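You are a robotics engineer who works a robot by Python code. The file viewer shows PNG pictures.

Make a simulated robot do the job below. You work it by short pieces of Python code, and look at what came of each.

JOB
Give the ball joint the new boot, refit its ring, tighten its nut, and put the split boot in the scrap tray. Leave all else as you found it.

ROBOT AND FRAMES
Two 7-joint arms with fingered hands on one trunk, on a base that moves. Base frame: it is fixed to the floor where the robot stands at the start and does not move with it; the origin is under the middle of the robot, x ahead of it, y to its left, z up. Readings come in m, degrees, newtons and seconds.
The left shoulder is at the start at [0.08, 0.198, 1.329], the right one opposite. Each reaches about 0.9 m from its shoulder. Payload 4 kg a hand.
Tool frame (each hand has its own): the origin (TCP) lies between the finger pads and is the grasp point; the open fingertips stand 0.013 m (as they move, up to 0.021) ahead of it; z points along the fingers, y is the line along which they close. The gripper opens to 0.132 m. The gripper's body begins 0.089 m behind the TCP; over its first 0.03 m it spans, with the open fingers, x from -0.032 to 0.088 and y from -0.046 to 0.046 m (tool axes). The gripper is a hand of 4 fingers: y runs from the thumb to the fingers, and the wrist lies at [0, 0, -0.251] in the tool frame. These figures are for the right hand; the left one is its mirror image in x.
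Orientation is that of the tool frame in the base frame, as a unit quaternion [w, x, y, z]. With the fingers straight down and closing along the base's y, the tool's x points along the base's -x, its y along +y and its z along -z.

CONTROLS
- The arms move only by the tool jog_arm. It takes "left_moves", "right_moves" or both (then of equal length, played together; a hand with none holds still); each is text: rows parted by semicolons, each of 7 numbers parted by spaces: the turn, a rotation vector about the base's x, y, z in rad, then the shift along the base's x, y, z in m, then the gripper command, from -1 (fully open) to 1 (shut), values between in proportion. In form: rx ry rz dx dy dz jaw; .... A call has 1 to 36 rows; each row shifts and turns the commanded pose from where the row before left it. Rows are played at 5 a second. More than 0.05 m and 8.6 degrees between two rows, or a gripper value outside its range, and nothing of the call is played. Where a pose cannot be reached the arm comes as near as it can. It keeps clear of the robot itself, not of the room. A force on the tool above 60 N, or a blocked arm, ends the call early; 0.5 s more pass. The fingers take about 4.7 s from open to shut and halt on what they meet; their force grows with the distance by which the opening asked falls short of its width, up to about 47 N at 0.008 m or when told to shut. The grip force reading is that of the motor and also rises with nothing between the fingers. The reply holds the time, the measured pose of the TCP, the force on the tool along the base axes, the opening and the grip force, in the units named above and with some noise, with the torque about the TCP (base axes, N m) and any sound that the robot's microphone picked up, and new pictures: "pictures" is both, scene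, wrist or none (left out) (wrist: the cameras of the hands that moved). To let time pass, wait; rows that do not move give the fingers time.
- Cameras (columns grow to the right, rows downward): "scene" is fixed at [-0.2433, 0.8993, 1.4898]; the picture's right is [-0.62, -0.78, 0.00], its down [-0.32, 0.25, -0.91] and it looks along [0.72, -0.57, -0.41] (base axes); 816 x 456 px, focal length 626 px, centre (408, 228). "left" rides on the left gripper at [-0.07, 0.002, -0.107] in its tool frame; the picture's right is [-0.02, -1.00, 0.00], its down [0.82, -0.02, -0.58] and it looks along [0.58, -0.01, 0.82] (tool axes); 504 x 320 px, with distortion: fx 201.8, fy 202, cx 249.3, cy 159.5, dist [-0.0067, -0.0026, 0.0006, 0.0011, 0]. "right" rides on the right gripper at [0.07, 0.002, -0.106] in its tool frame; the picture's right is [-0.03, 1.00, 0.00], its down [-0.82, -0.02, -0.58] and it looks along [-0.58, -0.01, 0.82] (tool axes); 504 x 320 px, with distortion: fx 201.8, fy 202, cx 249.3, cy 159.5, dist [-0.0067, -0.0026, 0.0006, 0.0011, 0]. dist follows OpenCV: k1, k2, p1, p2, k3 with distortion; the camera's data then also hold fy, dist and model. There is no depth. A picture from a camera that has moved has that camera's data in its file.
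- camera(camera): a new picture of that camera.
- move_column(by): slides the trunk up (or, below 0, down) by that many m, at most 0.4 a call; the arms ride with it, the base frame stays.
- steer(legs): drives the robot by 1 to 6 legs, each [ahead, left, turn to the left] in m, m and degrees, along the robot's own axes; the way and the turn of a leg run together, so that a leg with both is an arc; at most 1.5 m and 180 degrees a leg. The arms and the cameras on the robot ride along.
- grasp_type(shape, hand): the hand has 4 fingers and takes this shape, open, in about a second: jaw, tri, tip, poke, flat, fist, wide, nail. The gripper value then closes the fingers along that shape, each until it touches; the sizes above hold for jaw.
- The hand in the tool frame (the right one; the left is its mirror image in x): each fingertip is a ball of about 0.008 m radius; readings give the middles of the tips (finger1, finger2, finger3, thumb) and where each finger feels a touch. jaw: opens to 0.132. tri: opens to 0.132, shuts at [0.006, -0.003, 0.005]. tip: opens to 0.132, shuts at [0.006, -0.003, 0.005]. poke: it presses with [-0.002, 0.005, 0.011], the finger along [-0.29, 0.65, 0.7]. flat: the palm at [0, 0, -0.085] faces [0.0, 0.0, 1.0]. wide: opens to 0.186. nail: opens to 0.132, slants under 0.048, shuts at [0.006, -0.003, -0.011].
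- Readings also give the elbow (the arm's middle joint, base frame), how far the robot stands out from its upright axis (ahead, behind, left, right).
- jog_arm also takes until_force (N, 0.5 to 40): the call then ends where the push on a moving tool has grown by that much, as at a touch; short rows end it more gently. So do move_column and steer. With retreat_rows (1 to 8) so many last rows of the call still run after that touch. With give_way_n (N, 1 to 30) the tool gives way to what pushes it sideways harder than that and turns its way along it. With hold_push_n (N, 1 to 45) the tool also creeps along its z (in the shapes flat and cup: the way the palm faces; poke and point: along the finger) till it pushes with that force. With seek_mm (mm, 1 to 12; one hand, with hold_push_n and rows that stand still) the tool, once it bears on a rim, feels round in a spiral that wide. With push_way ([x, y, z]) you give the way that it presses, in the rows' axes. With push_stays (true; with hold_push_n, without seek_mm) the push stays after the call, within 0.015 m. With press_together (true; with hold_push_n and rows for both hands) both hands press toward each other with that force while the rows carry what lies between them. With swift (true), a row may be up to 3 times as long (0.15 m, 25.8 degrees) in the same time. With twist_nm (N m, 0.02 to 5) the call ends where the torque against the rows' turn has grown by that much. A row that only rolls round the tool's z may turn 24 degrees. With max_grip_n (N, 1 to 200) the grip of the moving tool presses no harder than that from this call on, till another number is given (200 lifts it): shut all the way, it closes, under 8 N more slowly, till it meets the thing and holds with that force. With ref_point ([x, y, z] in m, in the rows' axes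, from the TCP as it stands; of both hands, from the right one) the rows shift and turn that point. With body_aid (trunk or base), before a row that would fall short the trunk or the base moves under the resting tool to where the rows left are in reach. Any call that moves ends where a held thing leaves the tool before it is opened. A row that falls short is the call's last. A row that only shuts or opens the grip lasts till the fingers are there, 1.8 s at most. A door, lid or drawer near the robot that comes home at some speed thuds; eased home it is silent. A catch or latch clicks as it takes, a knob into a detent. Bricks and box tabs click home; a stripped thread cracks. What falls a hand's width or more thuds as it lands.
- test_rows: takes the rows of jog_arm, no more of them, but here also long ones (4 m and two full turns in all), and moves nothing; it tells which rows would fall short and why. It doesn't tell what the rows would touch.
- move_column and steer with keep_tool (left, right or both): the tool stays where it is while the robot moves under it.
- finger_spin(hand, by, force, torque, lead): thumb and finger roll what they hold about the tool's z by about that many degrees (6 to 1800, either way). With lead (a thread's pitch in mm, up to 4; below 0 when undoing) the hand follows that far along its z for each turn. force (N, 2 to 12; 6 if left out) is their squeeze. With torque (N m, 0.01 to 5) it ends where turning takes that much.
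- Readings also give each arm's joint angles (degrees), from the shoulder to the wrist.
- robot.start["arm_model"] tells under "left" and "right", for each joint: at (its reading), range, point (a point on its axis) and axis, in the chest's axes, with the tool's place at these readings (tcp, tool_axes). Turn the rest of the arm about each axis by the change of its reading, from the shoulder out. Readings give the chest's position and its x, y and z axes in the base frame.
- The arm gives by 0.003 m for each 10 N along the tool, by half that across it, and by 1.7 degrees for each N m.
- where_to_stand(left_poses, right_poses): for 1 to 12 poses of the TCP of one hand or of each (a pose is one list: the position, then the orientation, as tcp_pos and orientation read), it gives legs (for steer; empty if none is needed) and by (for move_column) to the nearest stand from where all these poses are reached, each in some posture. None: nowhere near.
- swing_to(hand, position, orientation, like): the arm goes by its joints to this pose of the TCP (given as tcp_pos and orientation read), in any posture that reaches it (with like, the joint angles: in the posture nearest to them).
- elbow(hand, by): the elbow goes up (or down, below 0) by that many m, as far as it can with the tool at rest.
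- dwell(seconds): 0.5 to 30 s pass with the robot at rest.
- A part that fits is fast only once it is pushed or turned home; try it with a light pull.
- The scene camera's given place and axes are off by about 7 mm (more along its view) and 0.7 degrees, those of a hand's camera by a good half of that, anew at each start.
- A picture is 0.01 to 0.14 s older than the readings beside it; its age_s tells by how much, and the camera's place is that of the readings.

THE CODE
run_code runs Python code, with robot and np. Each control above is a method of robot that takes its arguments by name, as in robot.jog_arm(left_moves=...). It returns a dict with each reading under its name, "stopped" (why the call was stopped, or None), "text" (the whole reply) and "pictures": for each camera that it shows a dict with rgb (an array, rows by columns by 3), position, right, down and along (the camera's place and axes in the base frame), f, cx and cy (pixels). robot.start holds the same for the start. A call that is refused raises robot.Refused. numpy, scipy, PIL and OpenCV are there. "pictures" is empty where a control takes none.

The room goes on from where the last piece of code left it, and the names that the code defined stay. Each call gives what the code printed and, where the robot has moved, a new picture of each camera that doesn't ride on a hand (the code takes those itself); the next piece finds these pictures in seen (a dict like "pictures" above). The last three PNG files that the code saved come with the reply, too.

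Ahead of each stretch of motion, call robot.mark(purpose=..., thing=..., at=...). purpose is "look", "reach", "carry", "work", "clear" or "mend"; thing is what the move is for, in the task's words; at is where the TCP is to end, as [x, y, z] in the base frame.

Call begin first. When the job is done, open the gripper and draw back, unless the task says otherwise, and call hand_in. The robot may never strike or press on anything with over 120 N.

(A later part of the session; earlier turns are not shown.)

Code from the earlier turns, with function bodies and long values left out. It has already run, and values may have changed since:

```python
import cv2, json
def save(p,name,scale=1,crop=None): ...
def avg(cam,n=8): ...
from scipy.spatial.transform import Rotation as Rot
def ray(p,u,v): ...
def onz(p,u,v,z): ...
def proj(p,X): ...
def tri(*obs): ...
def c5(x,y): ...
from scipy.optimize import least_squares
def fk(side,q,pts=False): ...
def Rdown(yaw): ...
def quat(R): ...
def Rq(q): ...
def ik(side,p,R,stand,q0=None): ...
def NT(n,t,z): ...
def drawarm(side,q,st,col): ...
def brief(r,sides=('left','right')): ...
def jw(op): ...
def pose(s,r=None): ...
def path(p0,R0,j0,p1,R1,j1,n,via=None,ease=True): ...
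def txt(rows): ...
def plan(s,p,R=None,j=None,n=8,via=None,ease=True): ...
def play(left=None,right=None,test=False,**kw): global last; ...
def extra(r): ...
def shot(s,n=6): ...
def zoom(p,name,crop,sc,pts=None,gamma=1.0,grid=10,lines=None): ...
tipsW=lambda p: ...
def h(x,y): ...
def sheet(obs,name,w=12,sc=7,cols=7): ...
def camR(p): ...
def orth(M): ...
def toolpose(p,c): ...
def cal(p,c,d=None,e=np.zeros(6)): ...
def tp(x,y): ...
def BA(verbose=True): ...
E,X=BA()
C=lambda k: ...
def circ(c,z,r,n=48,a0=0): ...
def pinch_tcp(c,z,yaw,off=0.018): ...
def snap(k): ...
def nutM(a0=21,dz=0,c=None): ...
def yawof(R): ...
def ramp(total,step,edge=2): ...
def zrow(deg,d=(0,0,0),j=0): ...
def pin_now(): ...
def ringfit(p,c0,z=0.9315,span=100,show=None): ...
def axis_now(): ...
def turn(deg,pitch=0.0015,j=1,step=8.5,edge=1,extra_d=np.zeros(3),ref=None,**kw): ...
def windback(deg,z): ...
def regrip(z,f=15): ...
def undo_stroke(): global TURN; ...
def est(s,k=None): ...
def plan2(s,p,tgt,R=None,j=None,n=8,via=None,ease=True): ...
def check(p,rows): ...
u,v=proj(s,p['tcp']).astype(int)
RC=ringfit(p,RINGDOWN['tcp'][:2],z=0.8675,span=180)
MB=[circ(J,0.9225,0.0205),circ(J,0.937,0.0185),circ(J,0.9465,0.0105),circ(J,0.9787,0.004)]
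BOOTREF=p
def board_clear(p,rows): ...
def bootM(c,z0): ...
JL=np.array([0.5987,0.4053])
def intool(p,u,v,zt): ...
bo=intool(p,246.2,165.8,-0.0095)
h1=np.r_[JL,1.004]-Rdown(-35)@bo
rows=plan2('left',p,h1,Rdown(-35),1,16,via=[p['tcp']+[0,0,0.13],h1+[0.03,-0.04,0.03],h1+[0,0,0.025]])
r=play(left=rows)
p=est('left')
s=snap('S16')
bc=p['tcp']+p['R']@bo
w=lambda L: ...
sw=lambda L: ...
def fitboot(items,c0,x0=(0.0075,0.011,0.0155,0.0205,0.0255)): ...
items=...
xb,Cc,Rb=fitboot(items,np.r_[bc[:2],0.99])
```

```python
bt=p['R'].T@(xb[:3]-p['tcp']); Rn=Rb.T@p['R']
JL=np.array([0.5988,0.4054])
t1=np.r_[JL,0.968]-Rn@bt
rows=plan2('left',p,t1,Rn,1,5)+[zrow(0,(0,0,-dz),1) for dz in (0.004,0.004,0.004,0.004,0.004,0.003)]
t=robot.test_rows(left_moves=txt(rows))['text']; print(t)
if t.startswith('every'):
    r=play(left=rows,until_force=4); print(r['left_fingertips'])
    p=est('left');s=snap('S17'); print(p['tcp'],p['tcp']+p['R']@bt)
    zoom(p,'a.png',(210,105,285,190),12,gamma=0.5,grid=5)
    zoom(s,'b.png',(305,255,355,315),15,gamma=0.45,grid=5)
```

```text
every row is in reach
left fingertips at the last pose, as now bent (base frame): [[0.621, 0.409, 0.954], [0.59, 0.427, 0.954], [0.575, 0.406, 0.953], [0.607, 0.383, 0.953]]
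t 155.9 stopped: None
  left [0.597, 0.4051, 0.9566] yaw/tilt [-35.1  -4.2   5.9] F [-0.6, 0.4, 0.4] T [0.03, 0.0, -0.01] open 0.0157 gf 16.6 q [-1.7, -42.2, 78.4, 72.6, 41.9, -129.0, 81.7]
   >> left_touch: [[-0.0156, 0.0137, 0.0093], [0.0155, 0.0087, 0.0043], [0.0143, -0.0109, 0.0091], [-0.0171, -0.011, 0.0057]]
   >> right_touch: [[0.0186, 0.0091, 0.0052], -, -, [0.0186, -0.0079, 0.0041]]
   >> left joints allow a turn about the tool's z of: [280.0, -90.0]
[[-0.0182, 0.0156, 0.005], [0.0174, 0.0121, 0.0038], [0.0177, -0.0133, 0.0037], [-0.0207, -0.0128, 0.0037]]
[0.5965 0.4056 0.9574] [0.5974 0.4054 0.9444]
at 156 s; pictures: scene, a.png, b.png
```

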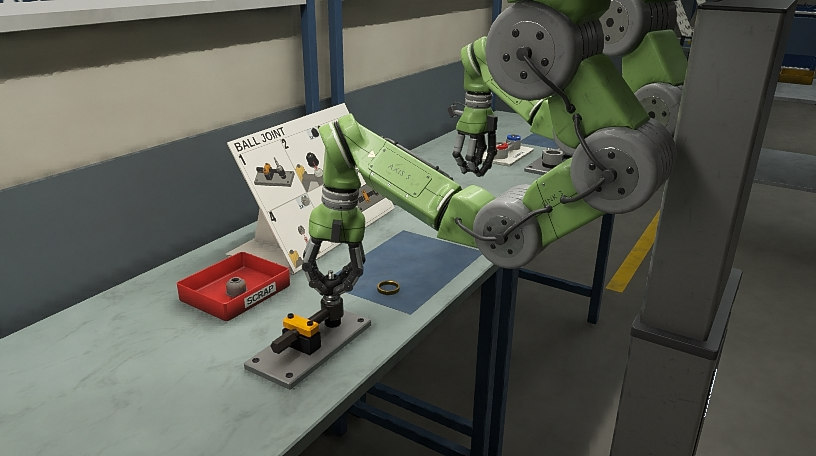

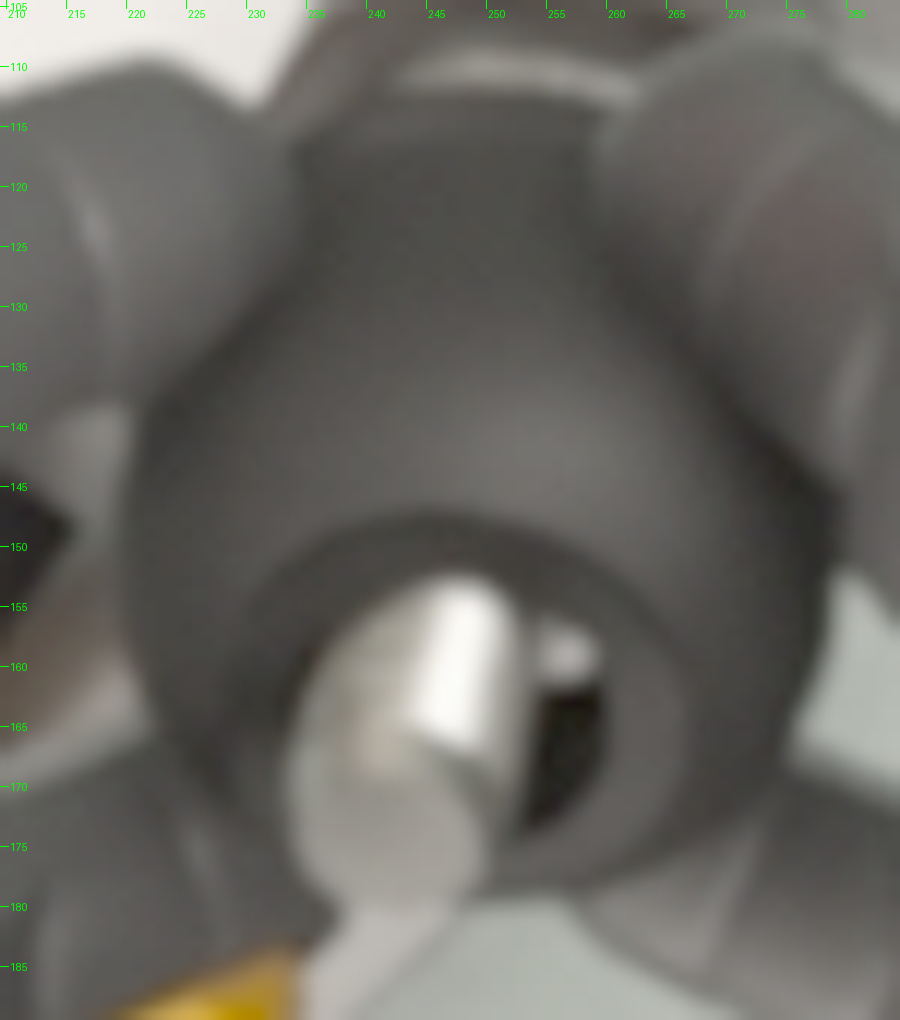

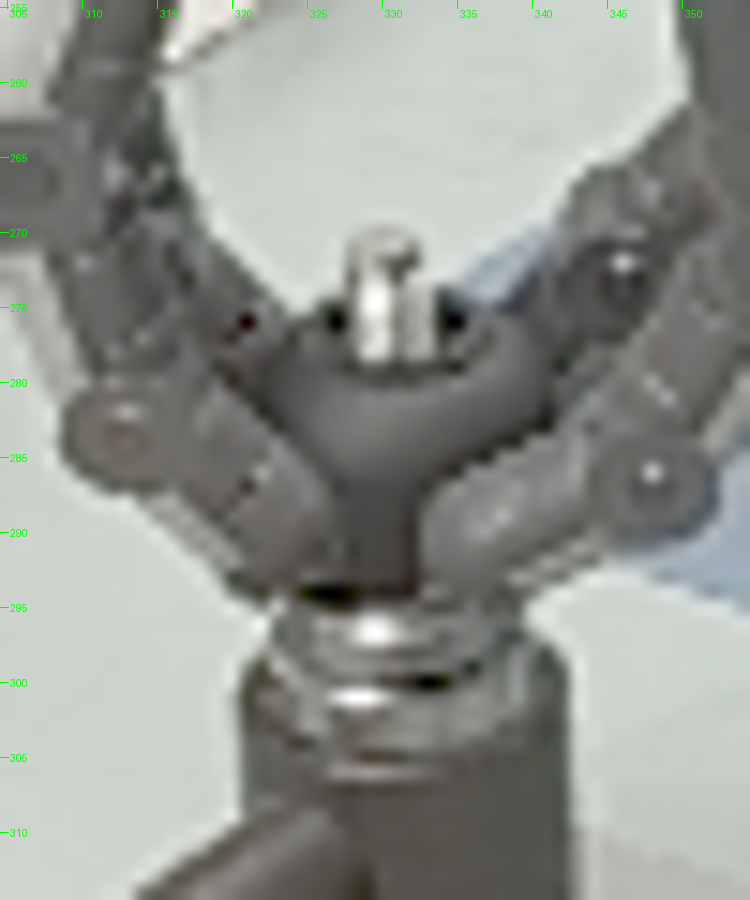

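```python
robot.mark(purpose='work',thing='new boot',at=[JL[0],JL[1],0.934])
rows=[zrow(0,(0.001,0,-0.002),1),zrow(0,(0.0009,0,-0.003),1)]+[zrow(0,(0,0,-dz),1) for dz in (0.003,0.003,0.003,0.002,0.002,0.0015,0.0015,0.0015,0.0015,0.0015)]
r=play(left=rows,until_force=5); print(r['left_fingertips'])
p=est('left');s=snap('S17'); print(p['tcp'],p['tcp']+p['R']@bt)
zoom(p,'a.png',(200,90,300,220),8,gamma=0.5)
zoom(s,'b.png',(305,255,355,315),15,gamma=0.45,grid=5,lines=[proj(s,m) for m in MB])
```

```text
t 158.1 stopped: stopped in row 8 (left hand): the force on the tool changed by as much as was asked; the commanded pose now lies on the row's line, as far along as the tool got
  left [0.5978, 0.4052, 0.9406] yaw/tilt [-35.1  -4.    5.9] F [-0.8, 1.8, -0.6] T [-0.01, 0.01, -0.01] open 0.0159 gf 24.1 q [-1.9, -41.2, 75.9, 72.2, 39.9, -125.9, 80.0]
   >> left_touch: [[-0.0138, 0.0141, 0.0102], [0.0146, 0.0089, 0.0039], [0.0137, -0.0116, 0.0097], [-0.0177, -0.0126, 0.0073]]
   >> right_touch: [[0.019, 0.0091, 0.0045], -, -, [0.0191, -0.0084, 0.0038]]
   >> left joints allow a turn about the tool's z of: [280.0, -90.0]
   >> stopped in row 8 (left hand): the force on the tool changed by as much as was asked; the commanded pose now lies on the row's line, as far along as the tool got
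[[-0.018, 0.0166, 0.005], [0.0174, 0.0121, 0.0038], [0.0179, -0.012, 0.0029], [-0.0207, -0.0128, 0.0037]]
[0.5978 0.4057 0.9418] [0.5987 0.4055 0.9289]
at 158 s; pictures: scene, a.png, b.png
```

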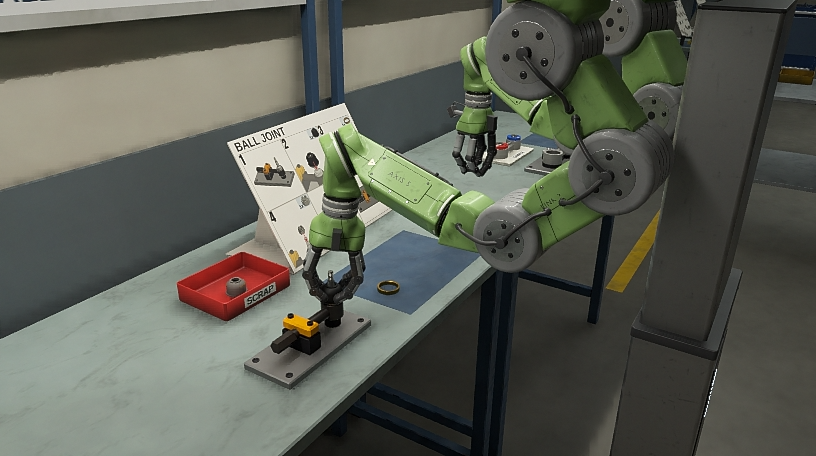

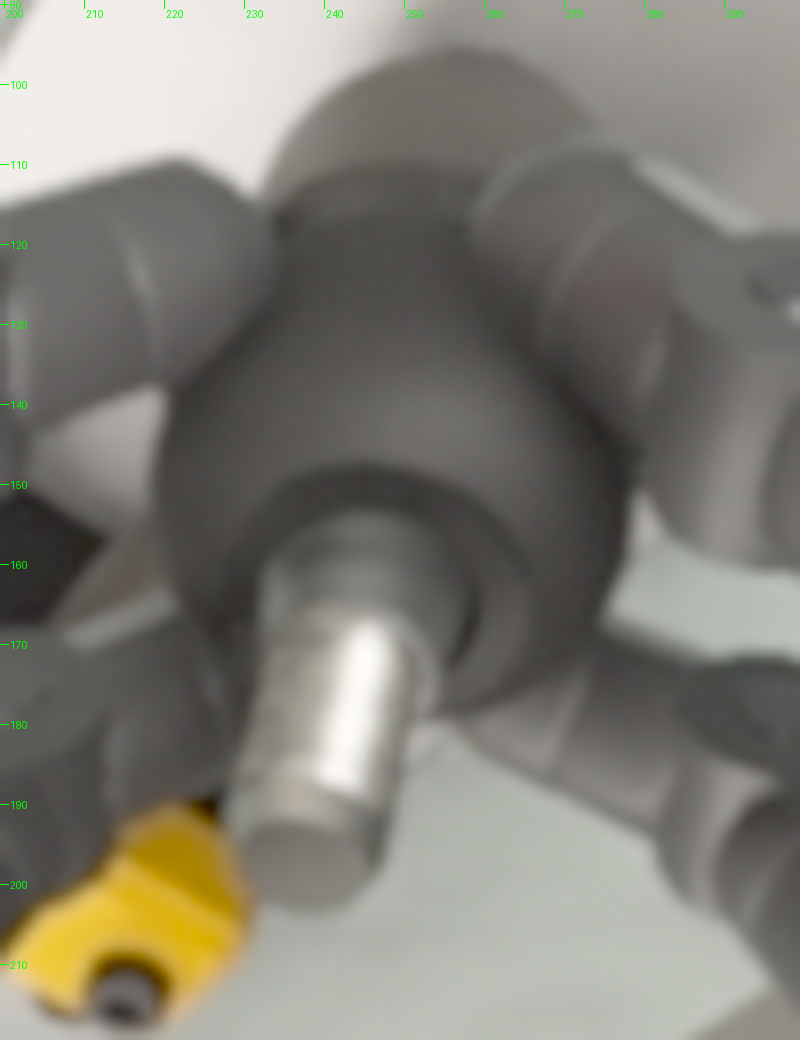

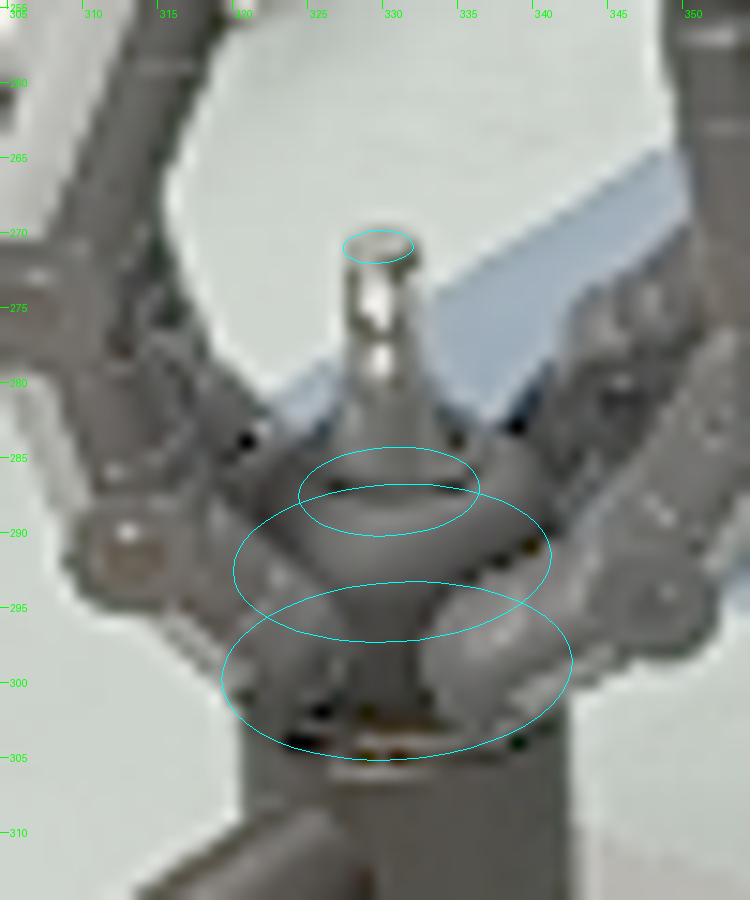

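```python
rows=[zrow(0,(0,0,-0.001),1)]*13
r=play(left=rows,until_force=18); print(r['left_fingertips'])
p=est('left');s=snap('S17'); print(p['tcp'],p['tcp']+p['R']@bt)
zoom(p,'a.png',(200,90,300,220),8,gamma=0.5,lines=[proj(p,m) for m in MB])
zoom(s,'b.png',(305,255,355,315),15,gamma=0.45,grid=5,lines=[proj(s,m) for m in MB])
```

```text
t 161.2 stopped: None
  left [0.5953, 0.4052, 0.9367] yaw/tilt [-35.1  -4.1   6.2] F [-3.4, 2.9, 13.4] T [0.0, 0.31, -0.01] open 0.0163 gf 24.3 q [-1.9, -40.6, 74.9, 71.7, 39.1, -124.8, 79.4]
   >> left_touch: [[-0.0148, 0.0138, 0.0087], [0.0147, 0.0097, 0.0033], [0.0142, -0.0103, 0.0098], [-0.0161, -0.0112, 0.0061]]
   >> right_touch: [[0.0183, 0.0089, 0.0048], -, -, [0.0185, -0.0081, 0.0045]]
   >> left joints allow a turn about the tool's z of: [270.0, -100.0]
   >> heard: snap
[[-0.018, 0.0166, 0.005], [0.0174, 0.0121, 0.0038], [0.0179, -0.012, 0.0029], [-0.0208, -0.0135, 0.0027]]
[0.5971 0.4052 0.9368] [0.598  0.4051 0.9239]
at 161 s; pictures: scene, a.png, b.png
```

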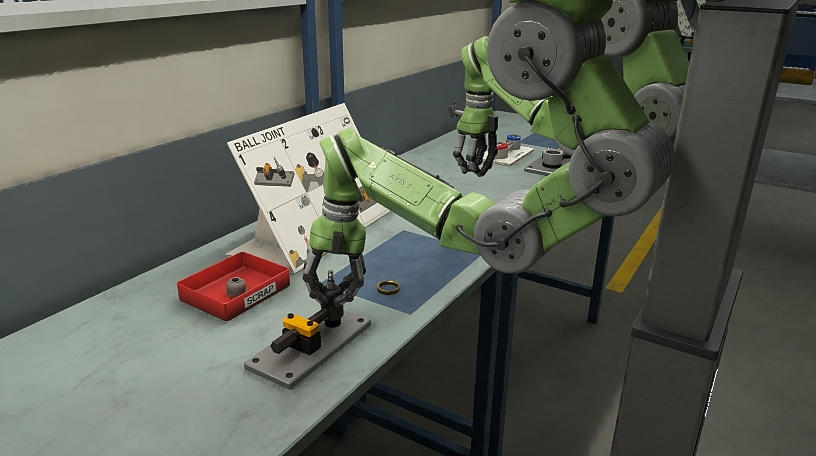

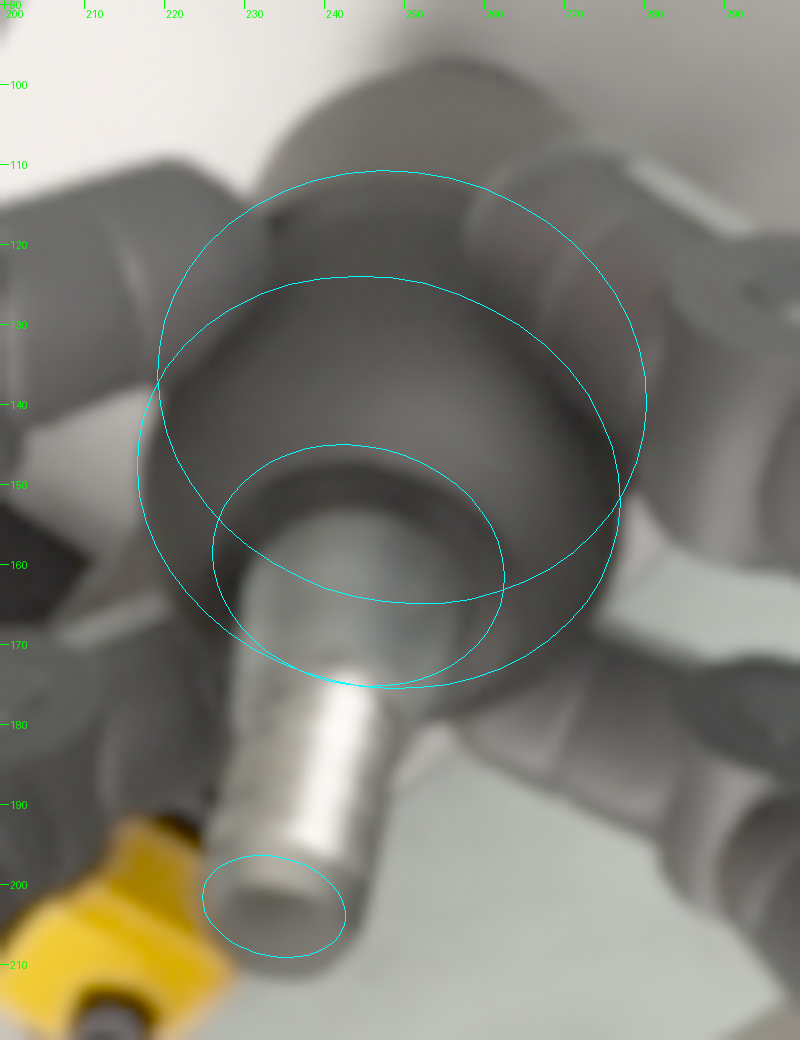

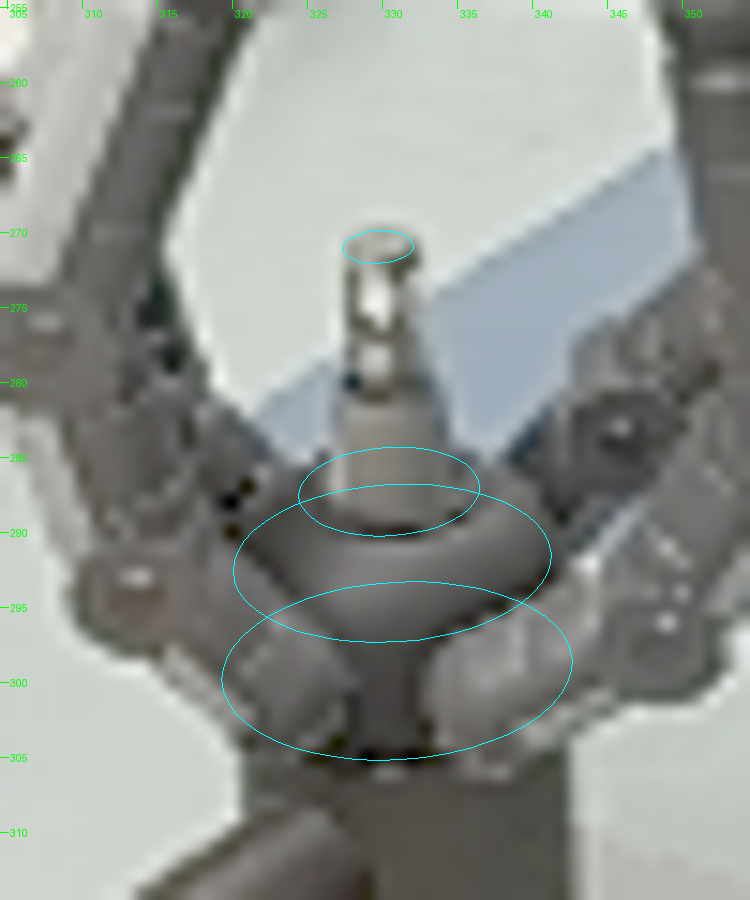

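```python
r=play(left=[zrow(0,(0,0,dz),1) for dz in (0.002,0.0025,0.002,0.0015,0,0,0)])
fz=r['left_mean force'][2]
if fz>-1.5:
    dz=float(np.clip((fz+2.2)*0.0005,0.0005,0.002))
    r=play(left=[zrow(0,(0,0,dz),1)]+[zrow(0,j=1)]*3)
p=est('left');s=snap('S17'); print(p['tcp'],p['tcp']+p['R']@bt)
zoom(s,'b.png',(305,255,355,315),15,gamma=0.45,grid=5,lines=[proj(s,m) for m in MB])
```

```text
t 163.1 stopped: None
  left [0.5954, 0.4053, 0.9369] yaw/tilt [-35.   -3.8   6.2] F [-1.0, 1.8, -2.0] T [0.08, 0.23, 0.05] open 0.0164 gf 24.2 q [-2.1, -40.9, 75.4, 71.7, 39.2, -125.3, 79.9]
   >> left_mean force: [-0.85, 1.86, -1.13]
   >> left_touch: [[-0.0154, 0.0142, 0.01], [0.0156, 0.0102, 0.0047], [0.0141, -0.0103, 0.0101], [-0.0175, -0.0118, 0.0079]]
   >> right_mean force: [-0.05, -0.15, -0.14]
   >> right_touch: [[0.0182, 0.0085, 0.0051], -, -, [0.0179, -0.0074, 0.0043]]
   >> left joints allow a turn about the tool's z of: [270.0, -90.0]
t 164.4 stopped: None
  left [0.5954, 0.4053, 0.937] yaw/tilt [-35.1  -3.8   6.2] F [-0.8, 0.9, -3.2] T [0.1, 0.32, -0.02] open 0.0166 gf 24.0 q [-2.1, -41.0, 75.4, 71.7, 39.2, -125.3, 79.8]
   >> left_mean force: [-1.08, 1.53, -4.06]
   >> left_touch: [[-0.0157, 0.0139, 0.0103], [0.0145, 0.0107, 0.0038], [0.0136, -0.0104, 0.01], [-0.0172, -0.0119, 0.0067]]
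   >> right_mean force: [0.04, -0.07, -0.19]
   >> right_touch: [[0.0172, 0.0095, 0.0053], -, -, [0.018, -0.008, 0.0048]]
   >> left joints allow a turn about the tool's z of: [270.0, -90.0]
[0.5969 0.4055 0.9365] [0.5977 0.4054 0.9235]
at 164 s; pictures: scene, b.png
```

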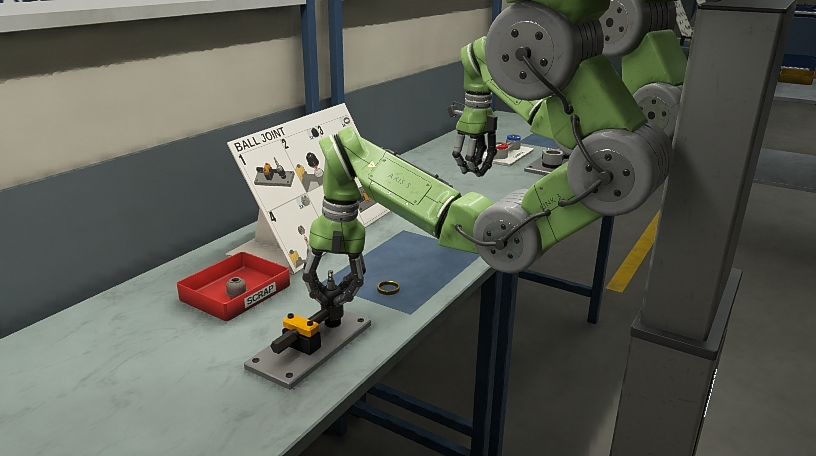

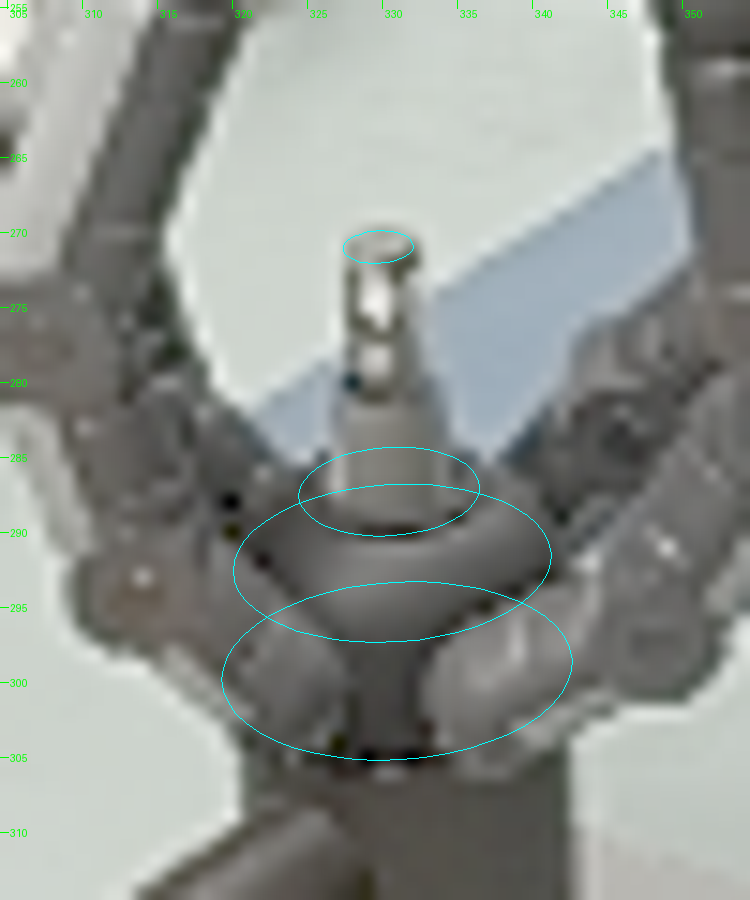

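```python
robot.mark(purpose='clear',thing='new boot',at=[JL[0],JL[1],0.995])
jo=jw(0.044)
r=play(left=[zrow(0,(0,0,-0.002),jw(0.02)),zrow(0,j=jo)])
p=est('left');s=snap('S18')
zoom(s,'b.png',(305,255,355,315),15,gamma=0.45,grid=5,lines=[proj(s,m) for m in MB])
zoom(p,'c.png',(170,80,330,230),6,lines=[proj(p,m) for m in MB],gamma=0.6)
robot.mark(purpose='reach',thing='ring',at=[RC[0],RC[1],0.872])
h0=np.r_[JL,0.996]; h1=np.r_[RC,0.888]
rows=path(p['tcp'],p['R'],jo,h0,Rdown(-35),jo,5,ease=False)+path(h0,Rdown(-35),jo,h1,Rdown(-45),jw(0.042),11,via=[h0+[0,0,0.03],np.r_[RC,1.02]],ease=False)+[zrow(0,(0,0,-0.006),jw(0.042))]
check(p,rows)
r=play(left=rows)
p=est('left');s=snap('S19'); c=ringfit(p,RC,z=0.8675,span=180); print(p['tcp'],c)
zoom(p,'a.png',(170,80,330,210),5,gamma=0.8,lines=[proj(p,circ(c,0.8675,0.0225)),proj(p,circ(c,0.8595,0.0225))])
```

```text
t 166.2 stopped: None
  left [0.5989, 0.4041, 0.9353] yaw/tilt [-35.   -4.2   6. ] F [-0.8, -0.6, 0.5] T [-0.02, -0.02, -0.01] open 0.0463 gf 0.0 q [-2.0, -41.1, 75.1, 72.1, 39.1, -124.5, 79.3]
   >> right_touch: [[0.0191, 0.0091, 0.0059], -, -, [0.0179, -0.0083, 0.0036]]
   >> left joints allow a turn about the tool's z of: [270.0, -100.0]
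radial mm / z [(0, 0.948), (0, 0.96), (0, 0.972), (0, 0.984), (0, 0.996), (16, 1.009), (39, 1.011), (62, 1.009), (84, 1.004), (105, 0.996), (125, 0.985), (142, 0.97), (157, 0.953), (167, 0.933), (173, 0.911), (175, 0.888), (175, 0.882)]
t 170.0 stopped: None
  left [0.6577, 0.2406, 0.8822] yaw/tilt [-44.9   0.3  -0. ] F [0.3, 0.2, -1.0] T [0.01, 0.02, -0.02] open 0.0425 gf 0.0 q [-25.9, -22.8, 64.5, 56.0, 41.5, -120.9, 92.6]
   >> right_touch: [[0.0193, 0.0084, 0.0049], -, -, [0.0191, -0.0074, 0.0044]]
   >> left joints allow a turn about the tool's z of: [270.0, -80.0]
[0.6574 0.2405 0.8827] [0.6578 0.2397]
at 170 s; pictures: scene, b.png, c.png, a.png
```

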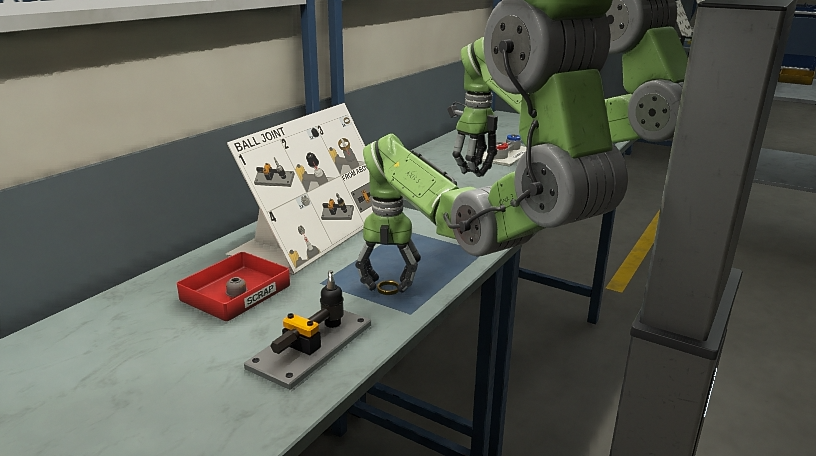

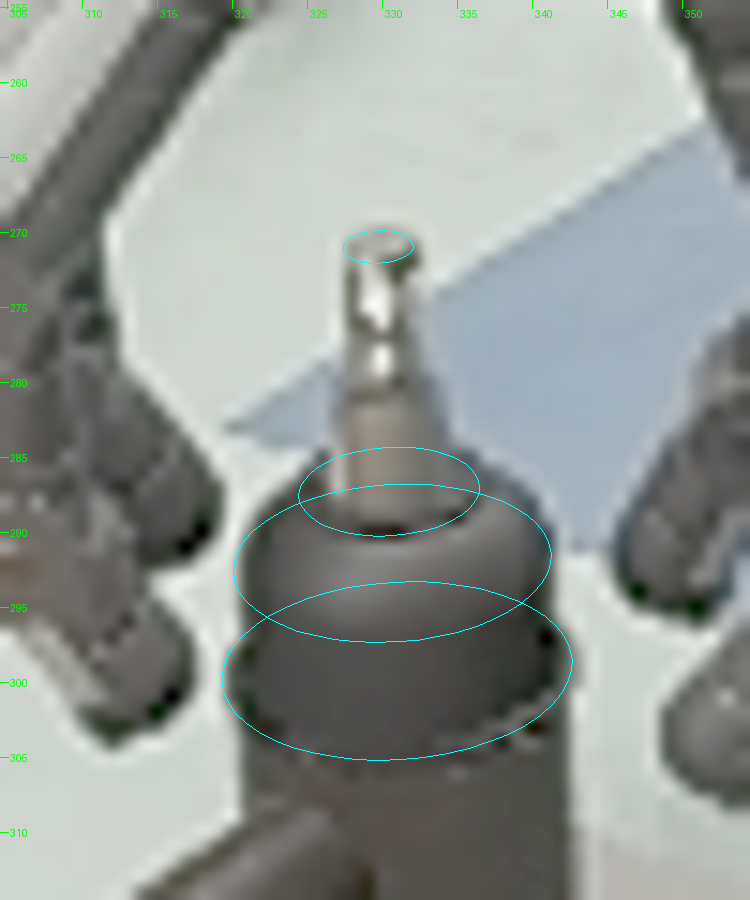

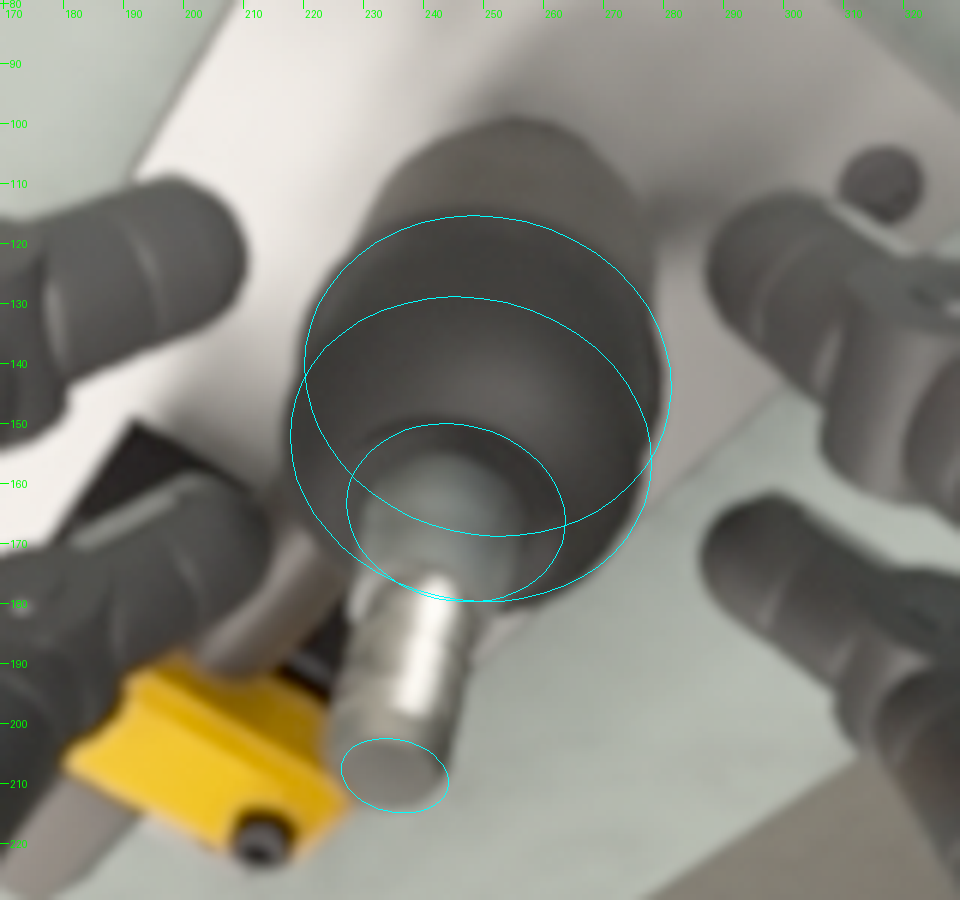

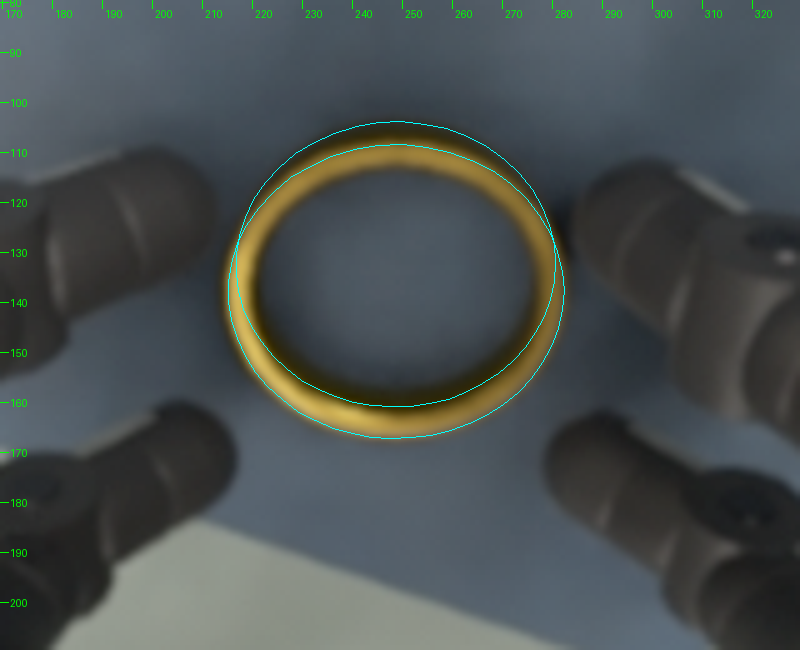

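```python
jo=jw(0.039)
r=play(left=[zrow(0,(0.0002,-0.0004,-0.003),jo),zrow(0,(0.0002,-0.0003,-0.003),jo)]+[zrow(0,(0,0,-0.0012),jo)]*7,until_force=3)
r=play(left=[zrow(0,j=1)]*6,hold_push_n=3,max_grip_n=12); print(r['left_fingertips'])
p=est('left');s=snap('S19'); c=ringfit(p,RC,z=0.8675,span=180); print(p['tcp'],c)
zoom(p,'a.png',(170,80,330,210),6,gamma=0.8,lines=[proj(p,circ(c,0.8675,0.0225)),proj(p,circ(c,0.8595,0.0225))])
zoom(s,'b.png',(u-40,v-40,u+40,v+30),11,gamma=0.7)
```

```text
t 171.8 stopped: stopped in row 6 (left hand): the force on the tool changed by as much as was asked; the commanded pose now lies on the row's line, as far along as the tool got
  left [0.6567, 0.2393, 0.8743] yaw/tilt [-44.9   0.1  -0.1] F [0.1, -0.2, 1.8] T [-0.01, -0.01, 0.02] open 0.0404 gf 0.0 q [-26.0, -22.1, 63.1, 55.6, 40.5, -119.1, 91.7]
   >> left_touch: [[-0.0177, 0.0275, 0.014], -, [0.0184, -0.0269, 0.0155], -]
   >> right_touch: [[0.0195, 0.0085, 0.0046], -, -, [0.0192, -0.0079, 0.0037]]
   >> left joints allow a turn about the tool's z of: [270.0, -80.0]
   >> stopped in row 6 (left hand): the force on the tool changed by as much as was asked; the commanded pose now lies on the row's line, as far along as the tool got
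t 174.6 stopped: None
  left [0.6571, 0.2392, 0.8745] yaw/tilt [-44.9   0.   -0.1] F [-1.0, -0.2, 2.0] T [-0.03, -0.01, 0.03] open 0.0283 gf 12.3 q [-26.1, -22.2, 63.1, 55.7, 40.4, -119.0, 91.7]
   >> left_mean force: [-0.18, 0.08, 2.79]
   >> left_touch: [[-0.0156, 0.0176, 0.0057], [0.0137, 0.0155, 0.005], [0.0153, -0.0161, 0.0052], [-0.0158, -0.0166, 0.0048]]
   >> right_mean force: [0.12, -0.25, -0.13]
   >> right_touch: [[0.0194, 0.0084, 0.005], -, -, [0.0189, -0.008, 0.0039]]
   >> left joints allow a turn about the tool's z of: [270.0, -80.0]
[[-0.0179, 0.0209, 0.0049], [0.0181, 0.0187, 0.005], [0.0186, -0.0203, 0.0054], [-0.0187, -0.0205, 0.0042]]
[0.6571 0.2392 0.8749] [0.6562 0.2397]
at 175 s; pictures: scene, a.png, b.png
```

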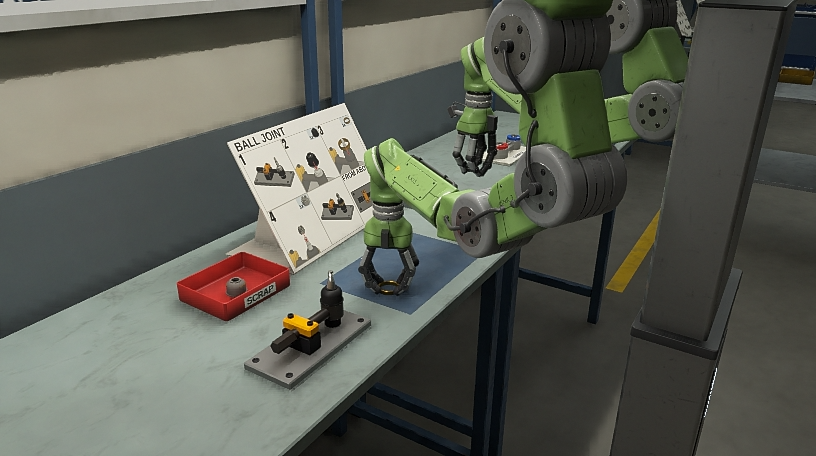

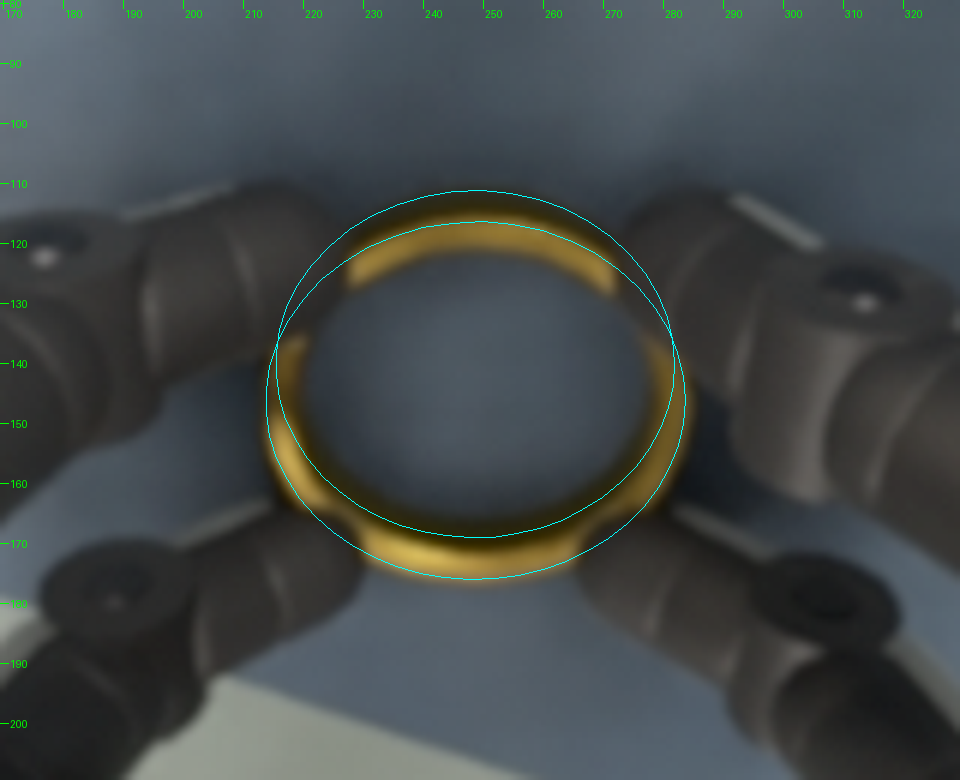

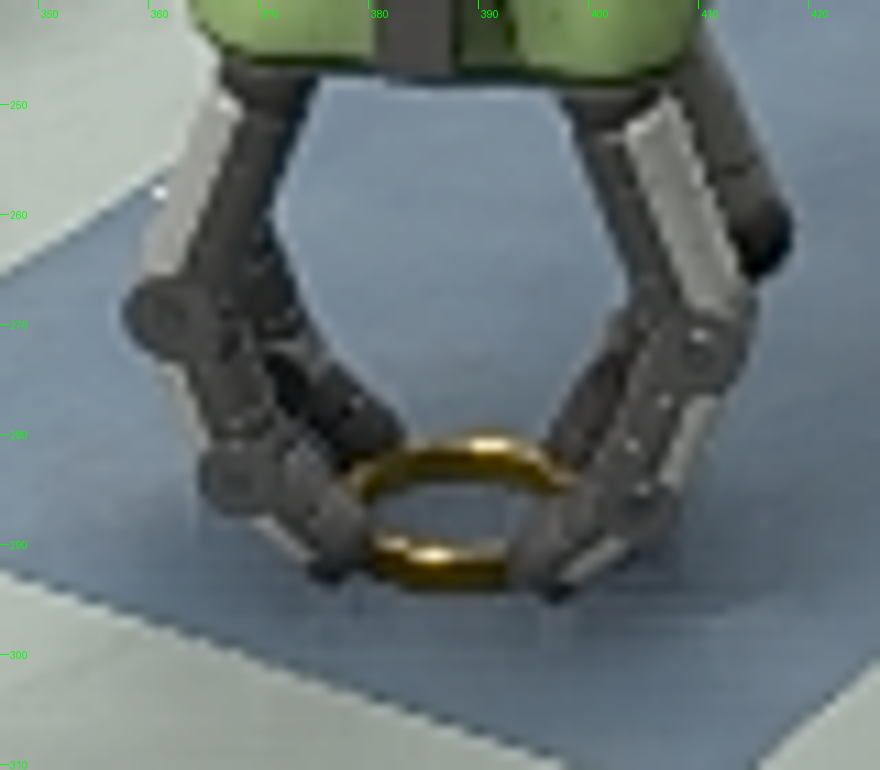

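```python
RG=p
robot.mark(purpose='carry',thing='ring',at=[JL[0],JL[1],0.938])
r=play(left=[zrow(0,(0,0,dz),1) for dz in (0.003,0.006,0.008,0.008)]); print(r['left_fingertips'])
p=est('left');s=snap('S19'); zt=p['tcp'][2]-0.0065; c=ringfit(p,RC,z=zt,span=180); print(p['tcp'],c)
zoom(p,'a.png',(170,80,330,210),6,gamma=0.8,lines=[proj(p,circ(c,zt,0.0225)),proj(p,circ(c,zt-0.008,0.0225))])
zoom(s,'b.png',(u-40,v-50,u+40,v+20),11,gamma=0.7,lines=[proj(s,circ(c,zt,0.0225))])
```

```text
t 175.9 stopped: None
  left [0.6572, 0.2402, 0.8982] yaw/tilt [-44.9   0.   -0.1] F [-0.6, 0.5, 0.3] T [0.02, 0.01, 0.01] open 0.0262 gf 11.2 q [-26.0, -23.8, 67.3, 55.9, 42.9, -123.4, 94.2]
   >> left_touch: [[-0.0151, 0.0122, 0.005], [0.0144, 0.0129, 0.0071], [0.0155, -0.019, 0.0124], [-0.0164, -0.0201, 0.0123]]
   >> right_touch: [[0.0176, 0.0098, 0.0051], -, -, [0.018, -0.008, 0.0038]]
   >> left joints allow a turn about the tool's z of: [280.0, -80.0]
[[-0.0187, 0.0171, 0.0034], [0.0182, 0.0164, 0.0022], [0.0186, -0.0203, 0.0054], [-0.0195, -0.0172, 0.0045]]
[0.6568 0.24   0.8977] [0.6576 0.2365]
at 176 s; pictures: scene, a.png, b.png
```

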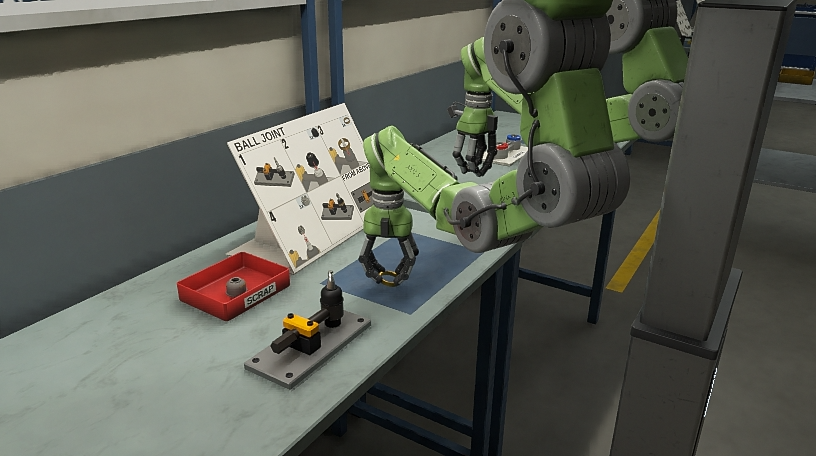

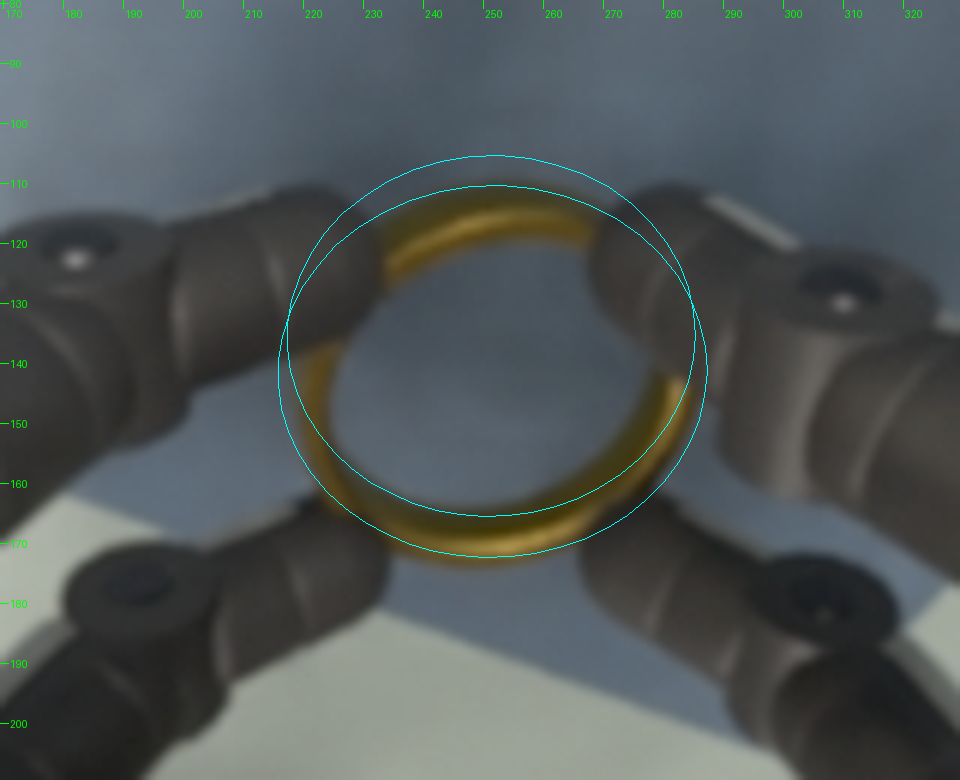

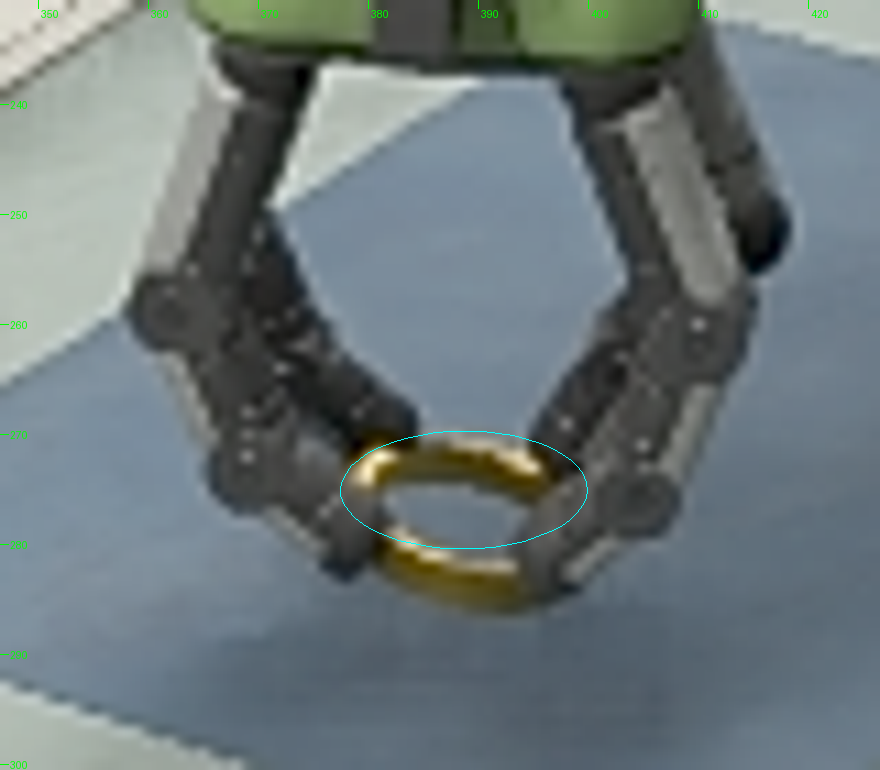

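```python
robot.mark(purpose='mend',thing='ring',at=[RC[0],RC[1],0.877])
r=play(left=[zrow(0,(0,0,-dz),1) for dz in [0.004,0.005,0.004,0.003]+[0.0015]*7],until_force=2.5); print(r['left_fingertips'])
jo=jw(0.046)
r=play(left=[zrow(0,j=jo),zrow(0,(0,0,0.004),jo),zrow(0,(0,0,0.004),jo)])
p=est('left');s=snap('S19'); c=ringfit(p,RC,z=0.8678,span=180); print(p['tcp'],c)
zoom(p,'a.png',(170,80,330,210),6,gamma=0.8,lines=[proj(p,circ(c,0.8678,0.0225)),proj(p,circ(c,0.8598,0.0225))])
```

```text
t 177.7 stopped: stopped in row 7 (left hand): the force on the tool changed by as much as was asked; the commanded pose now lies on the row's line, as far along as the tool got
  left [0.6571, 0.24, 0.88] yaw/tilt [-44.9   0.   -0.1] F [0.4, 1.4, -0.1] T [0.0, 0.0, -0.05] open 0.0262 gf 12.1 q [-26.0, -22.9, 64.7, 55.5, 41.1, -120.2, 92.2]
   >> left_touch: [[-0.0148, 0.0136, 0.0053], [0.0143, 0.0138, 0.0075], [0.0157, -0.0196, 0.0123], [-0.0162, -0.0187, 0.0124]]
   >> right_touch: [[0.0179, 0.0092, 0.0051], -, -, [0.0183, -0.0083, 0.0043]]
   >> left joints allow a turn about the tool's z of: [270.0, -80.0]
   >> stopped in row 7 (left hand): the force on the tool changed by as much as was asked; the commanded pose now lies on the row's line, as far along as the tool got
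[[-0.0187, 0.0171, 0.0034], [0.0182, 0.0164, 0.0022], [0.0186, -0.0203, 0.0054], [-0.0195, -0.0172, 0.0045]]
t 179.4 stopped: None
  left [0.6565, 0.2407, 0.8889] yaw/tilt [-44.9   0.1  -0.1] F [0.0, 0.1, 0.0] T [0.0, -0.01, 0.0] open 0.0465 gf 0.2 q [-26.0, -23.7, 66.3, 55.7, 42.0, -121.7, 93.1]
   >> right_touch: [[0.0184, 0.0085, 0.005], -, -, [0.0187, -0.0077, 0.0043]]
   >> left joints allow a turn about the tool's z of: [280.0, -80.0]
[0.6565 0.241  0.8893] [0.6554 0.2403]
at 179 s; pictures: scene, a.png
```

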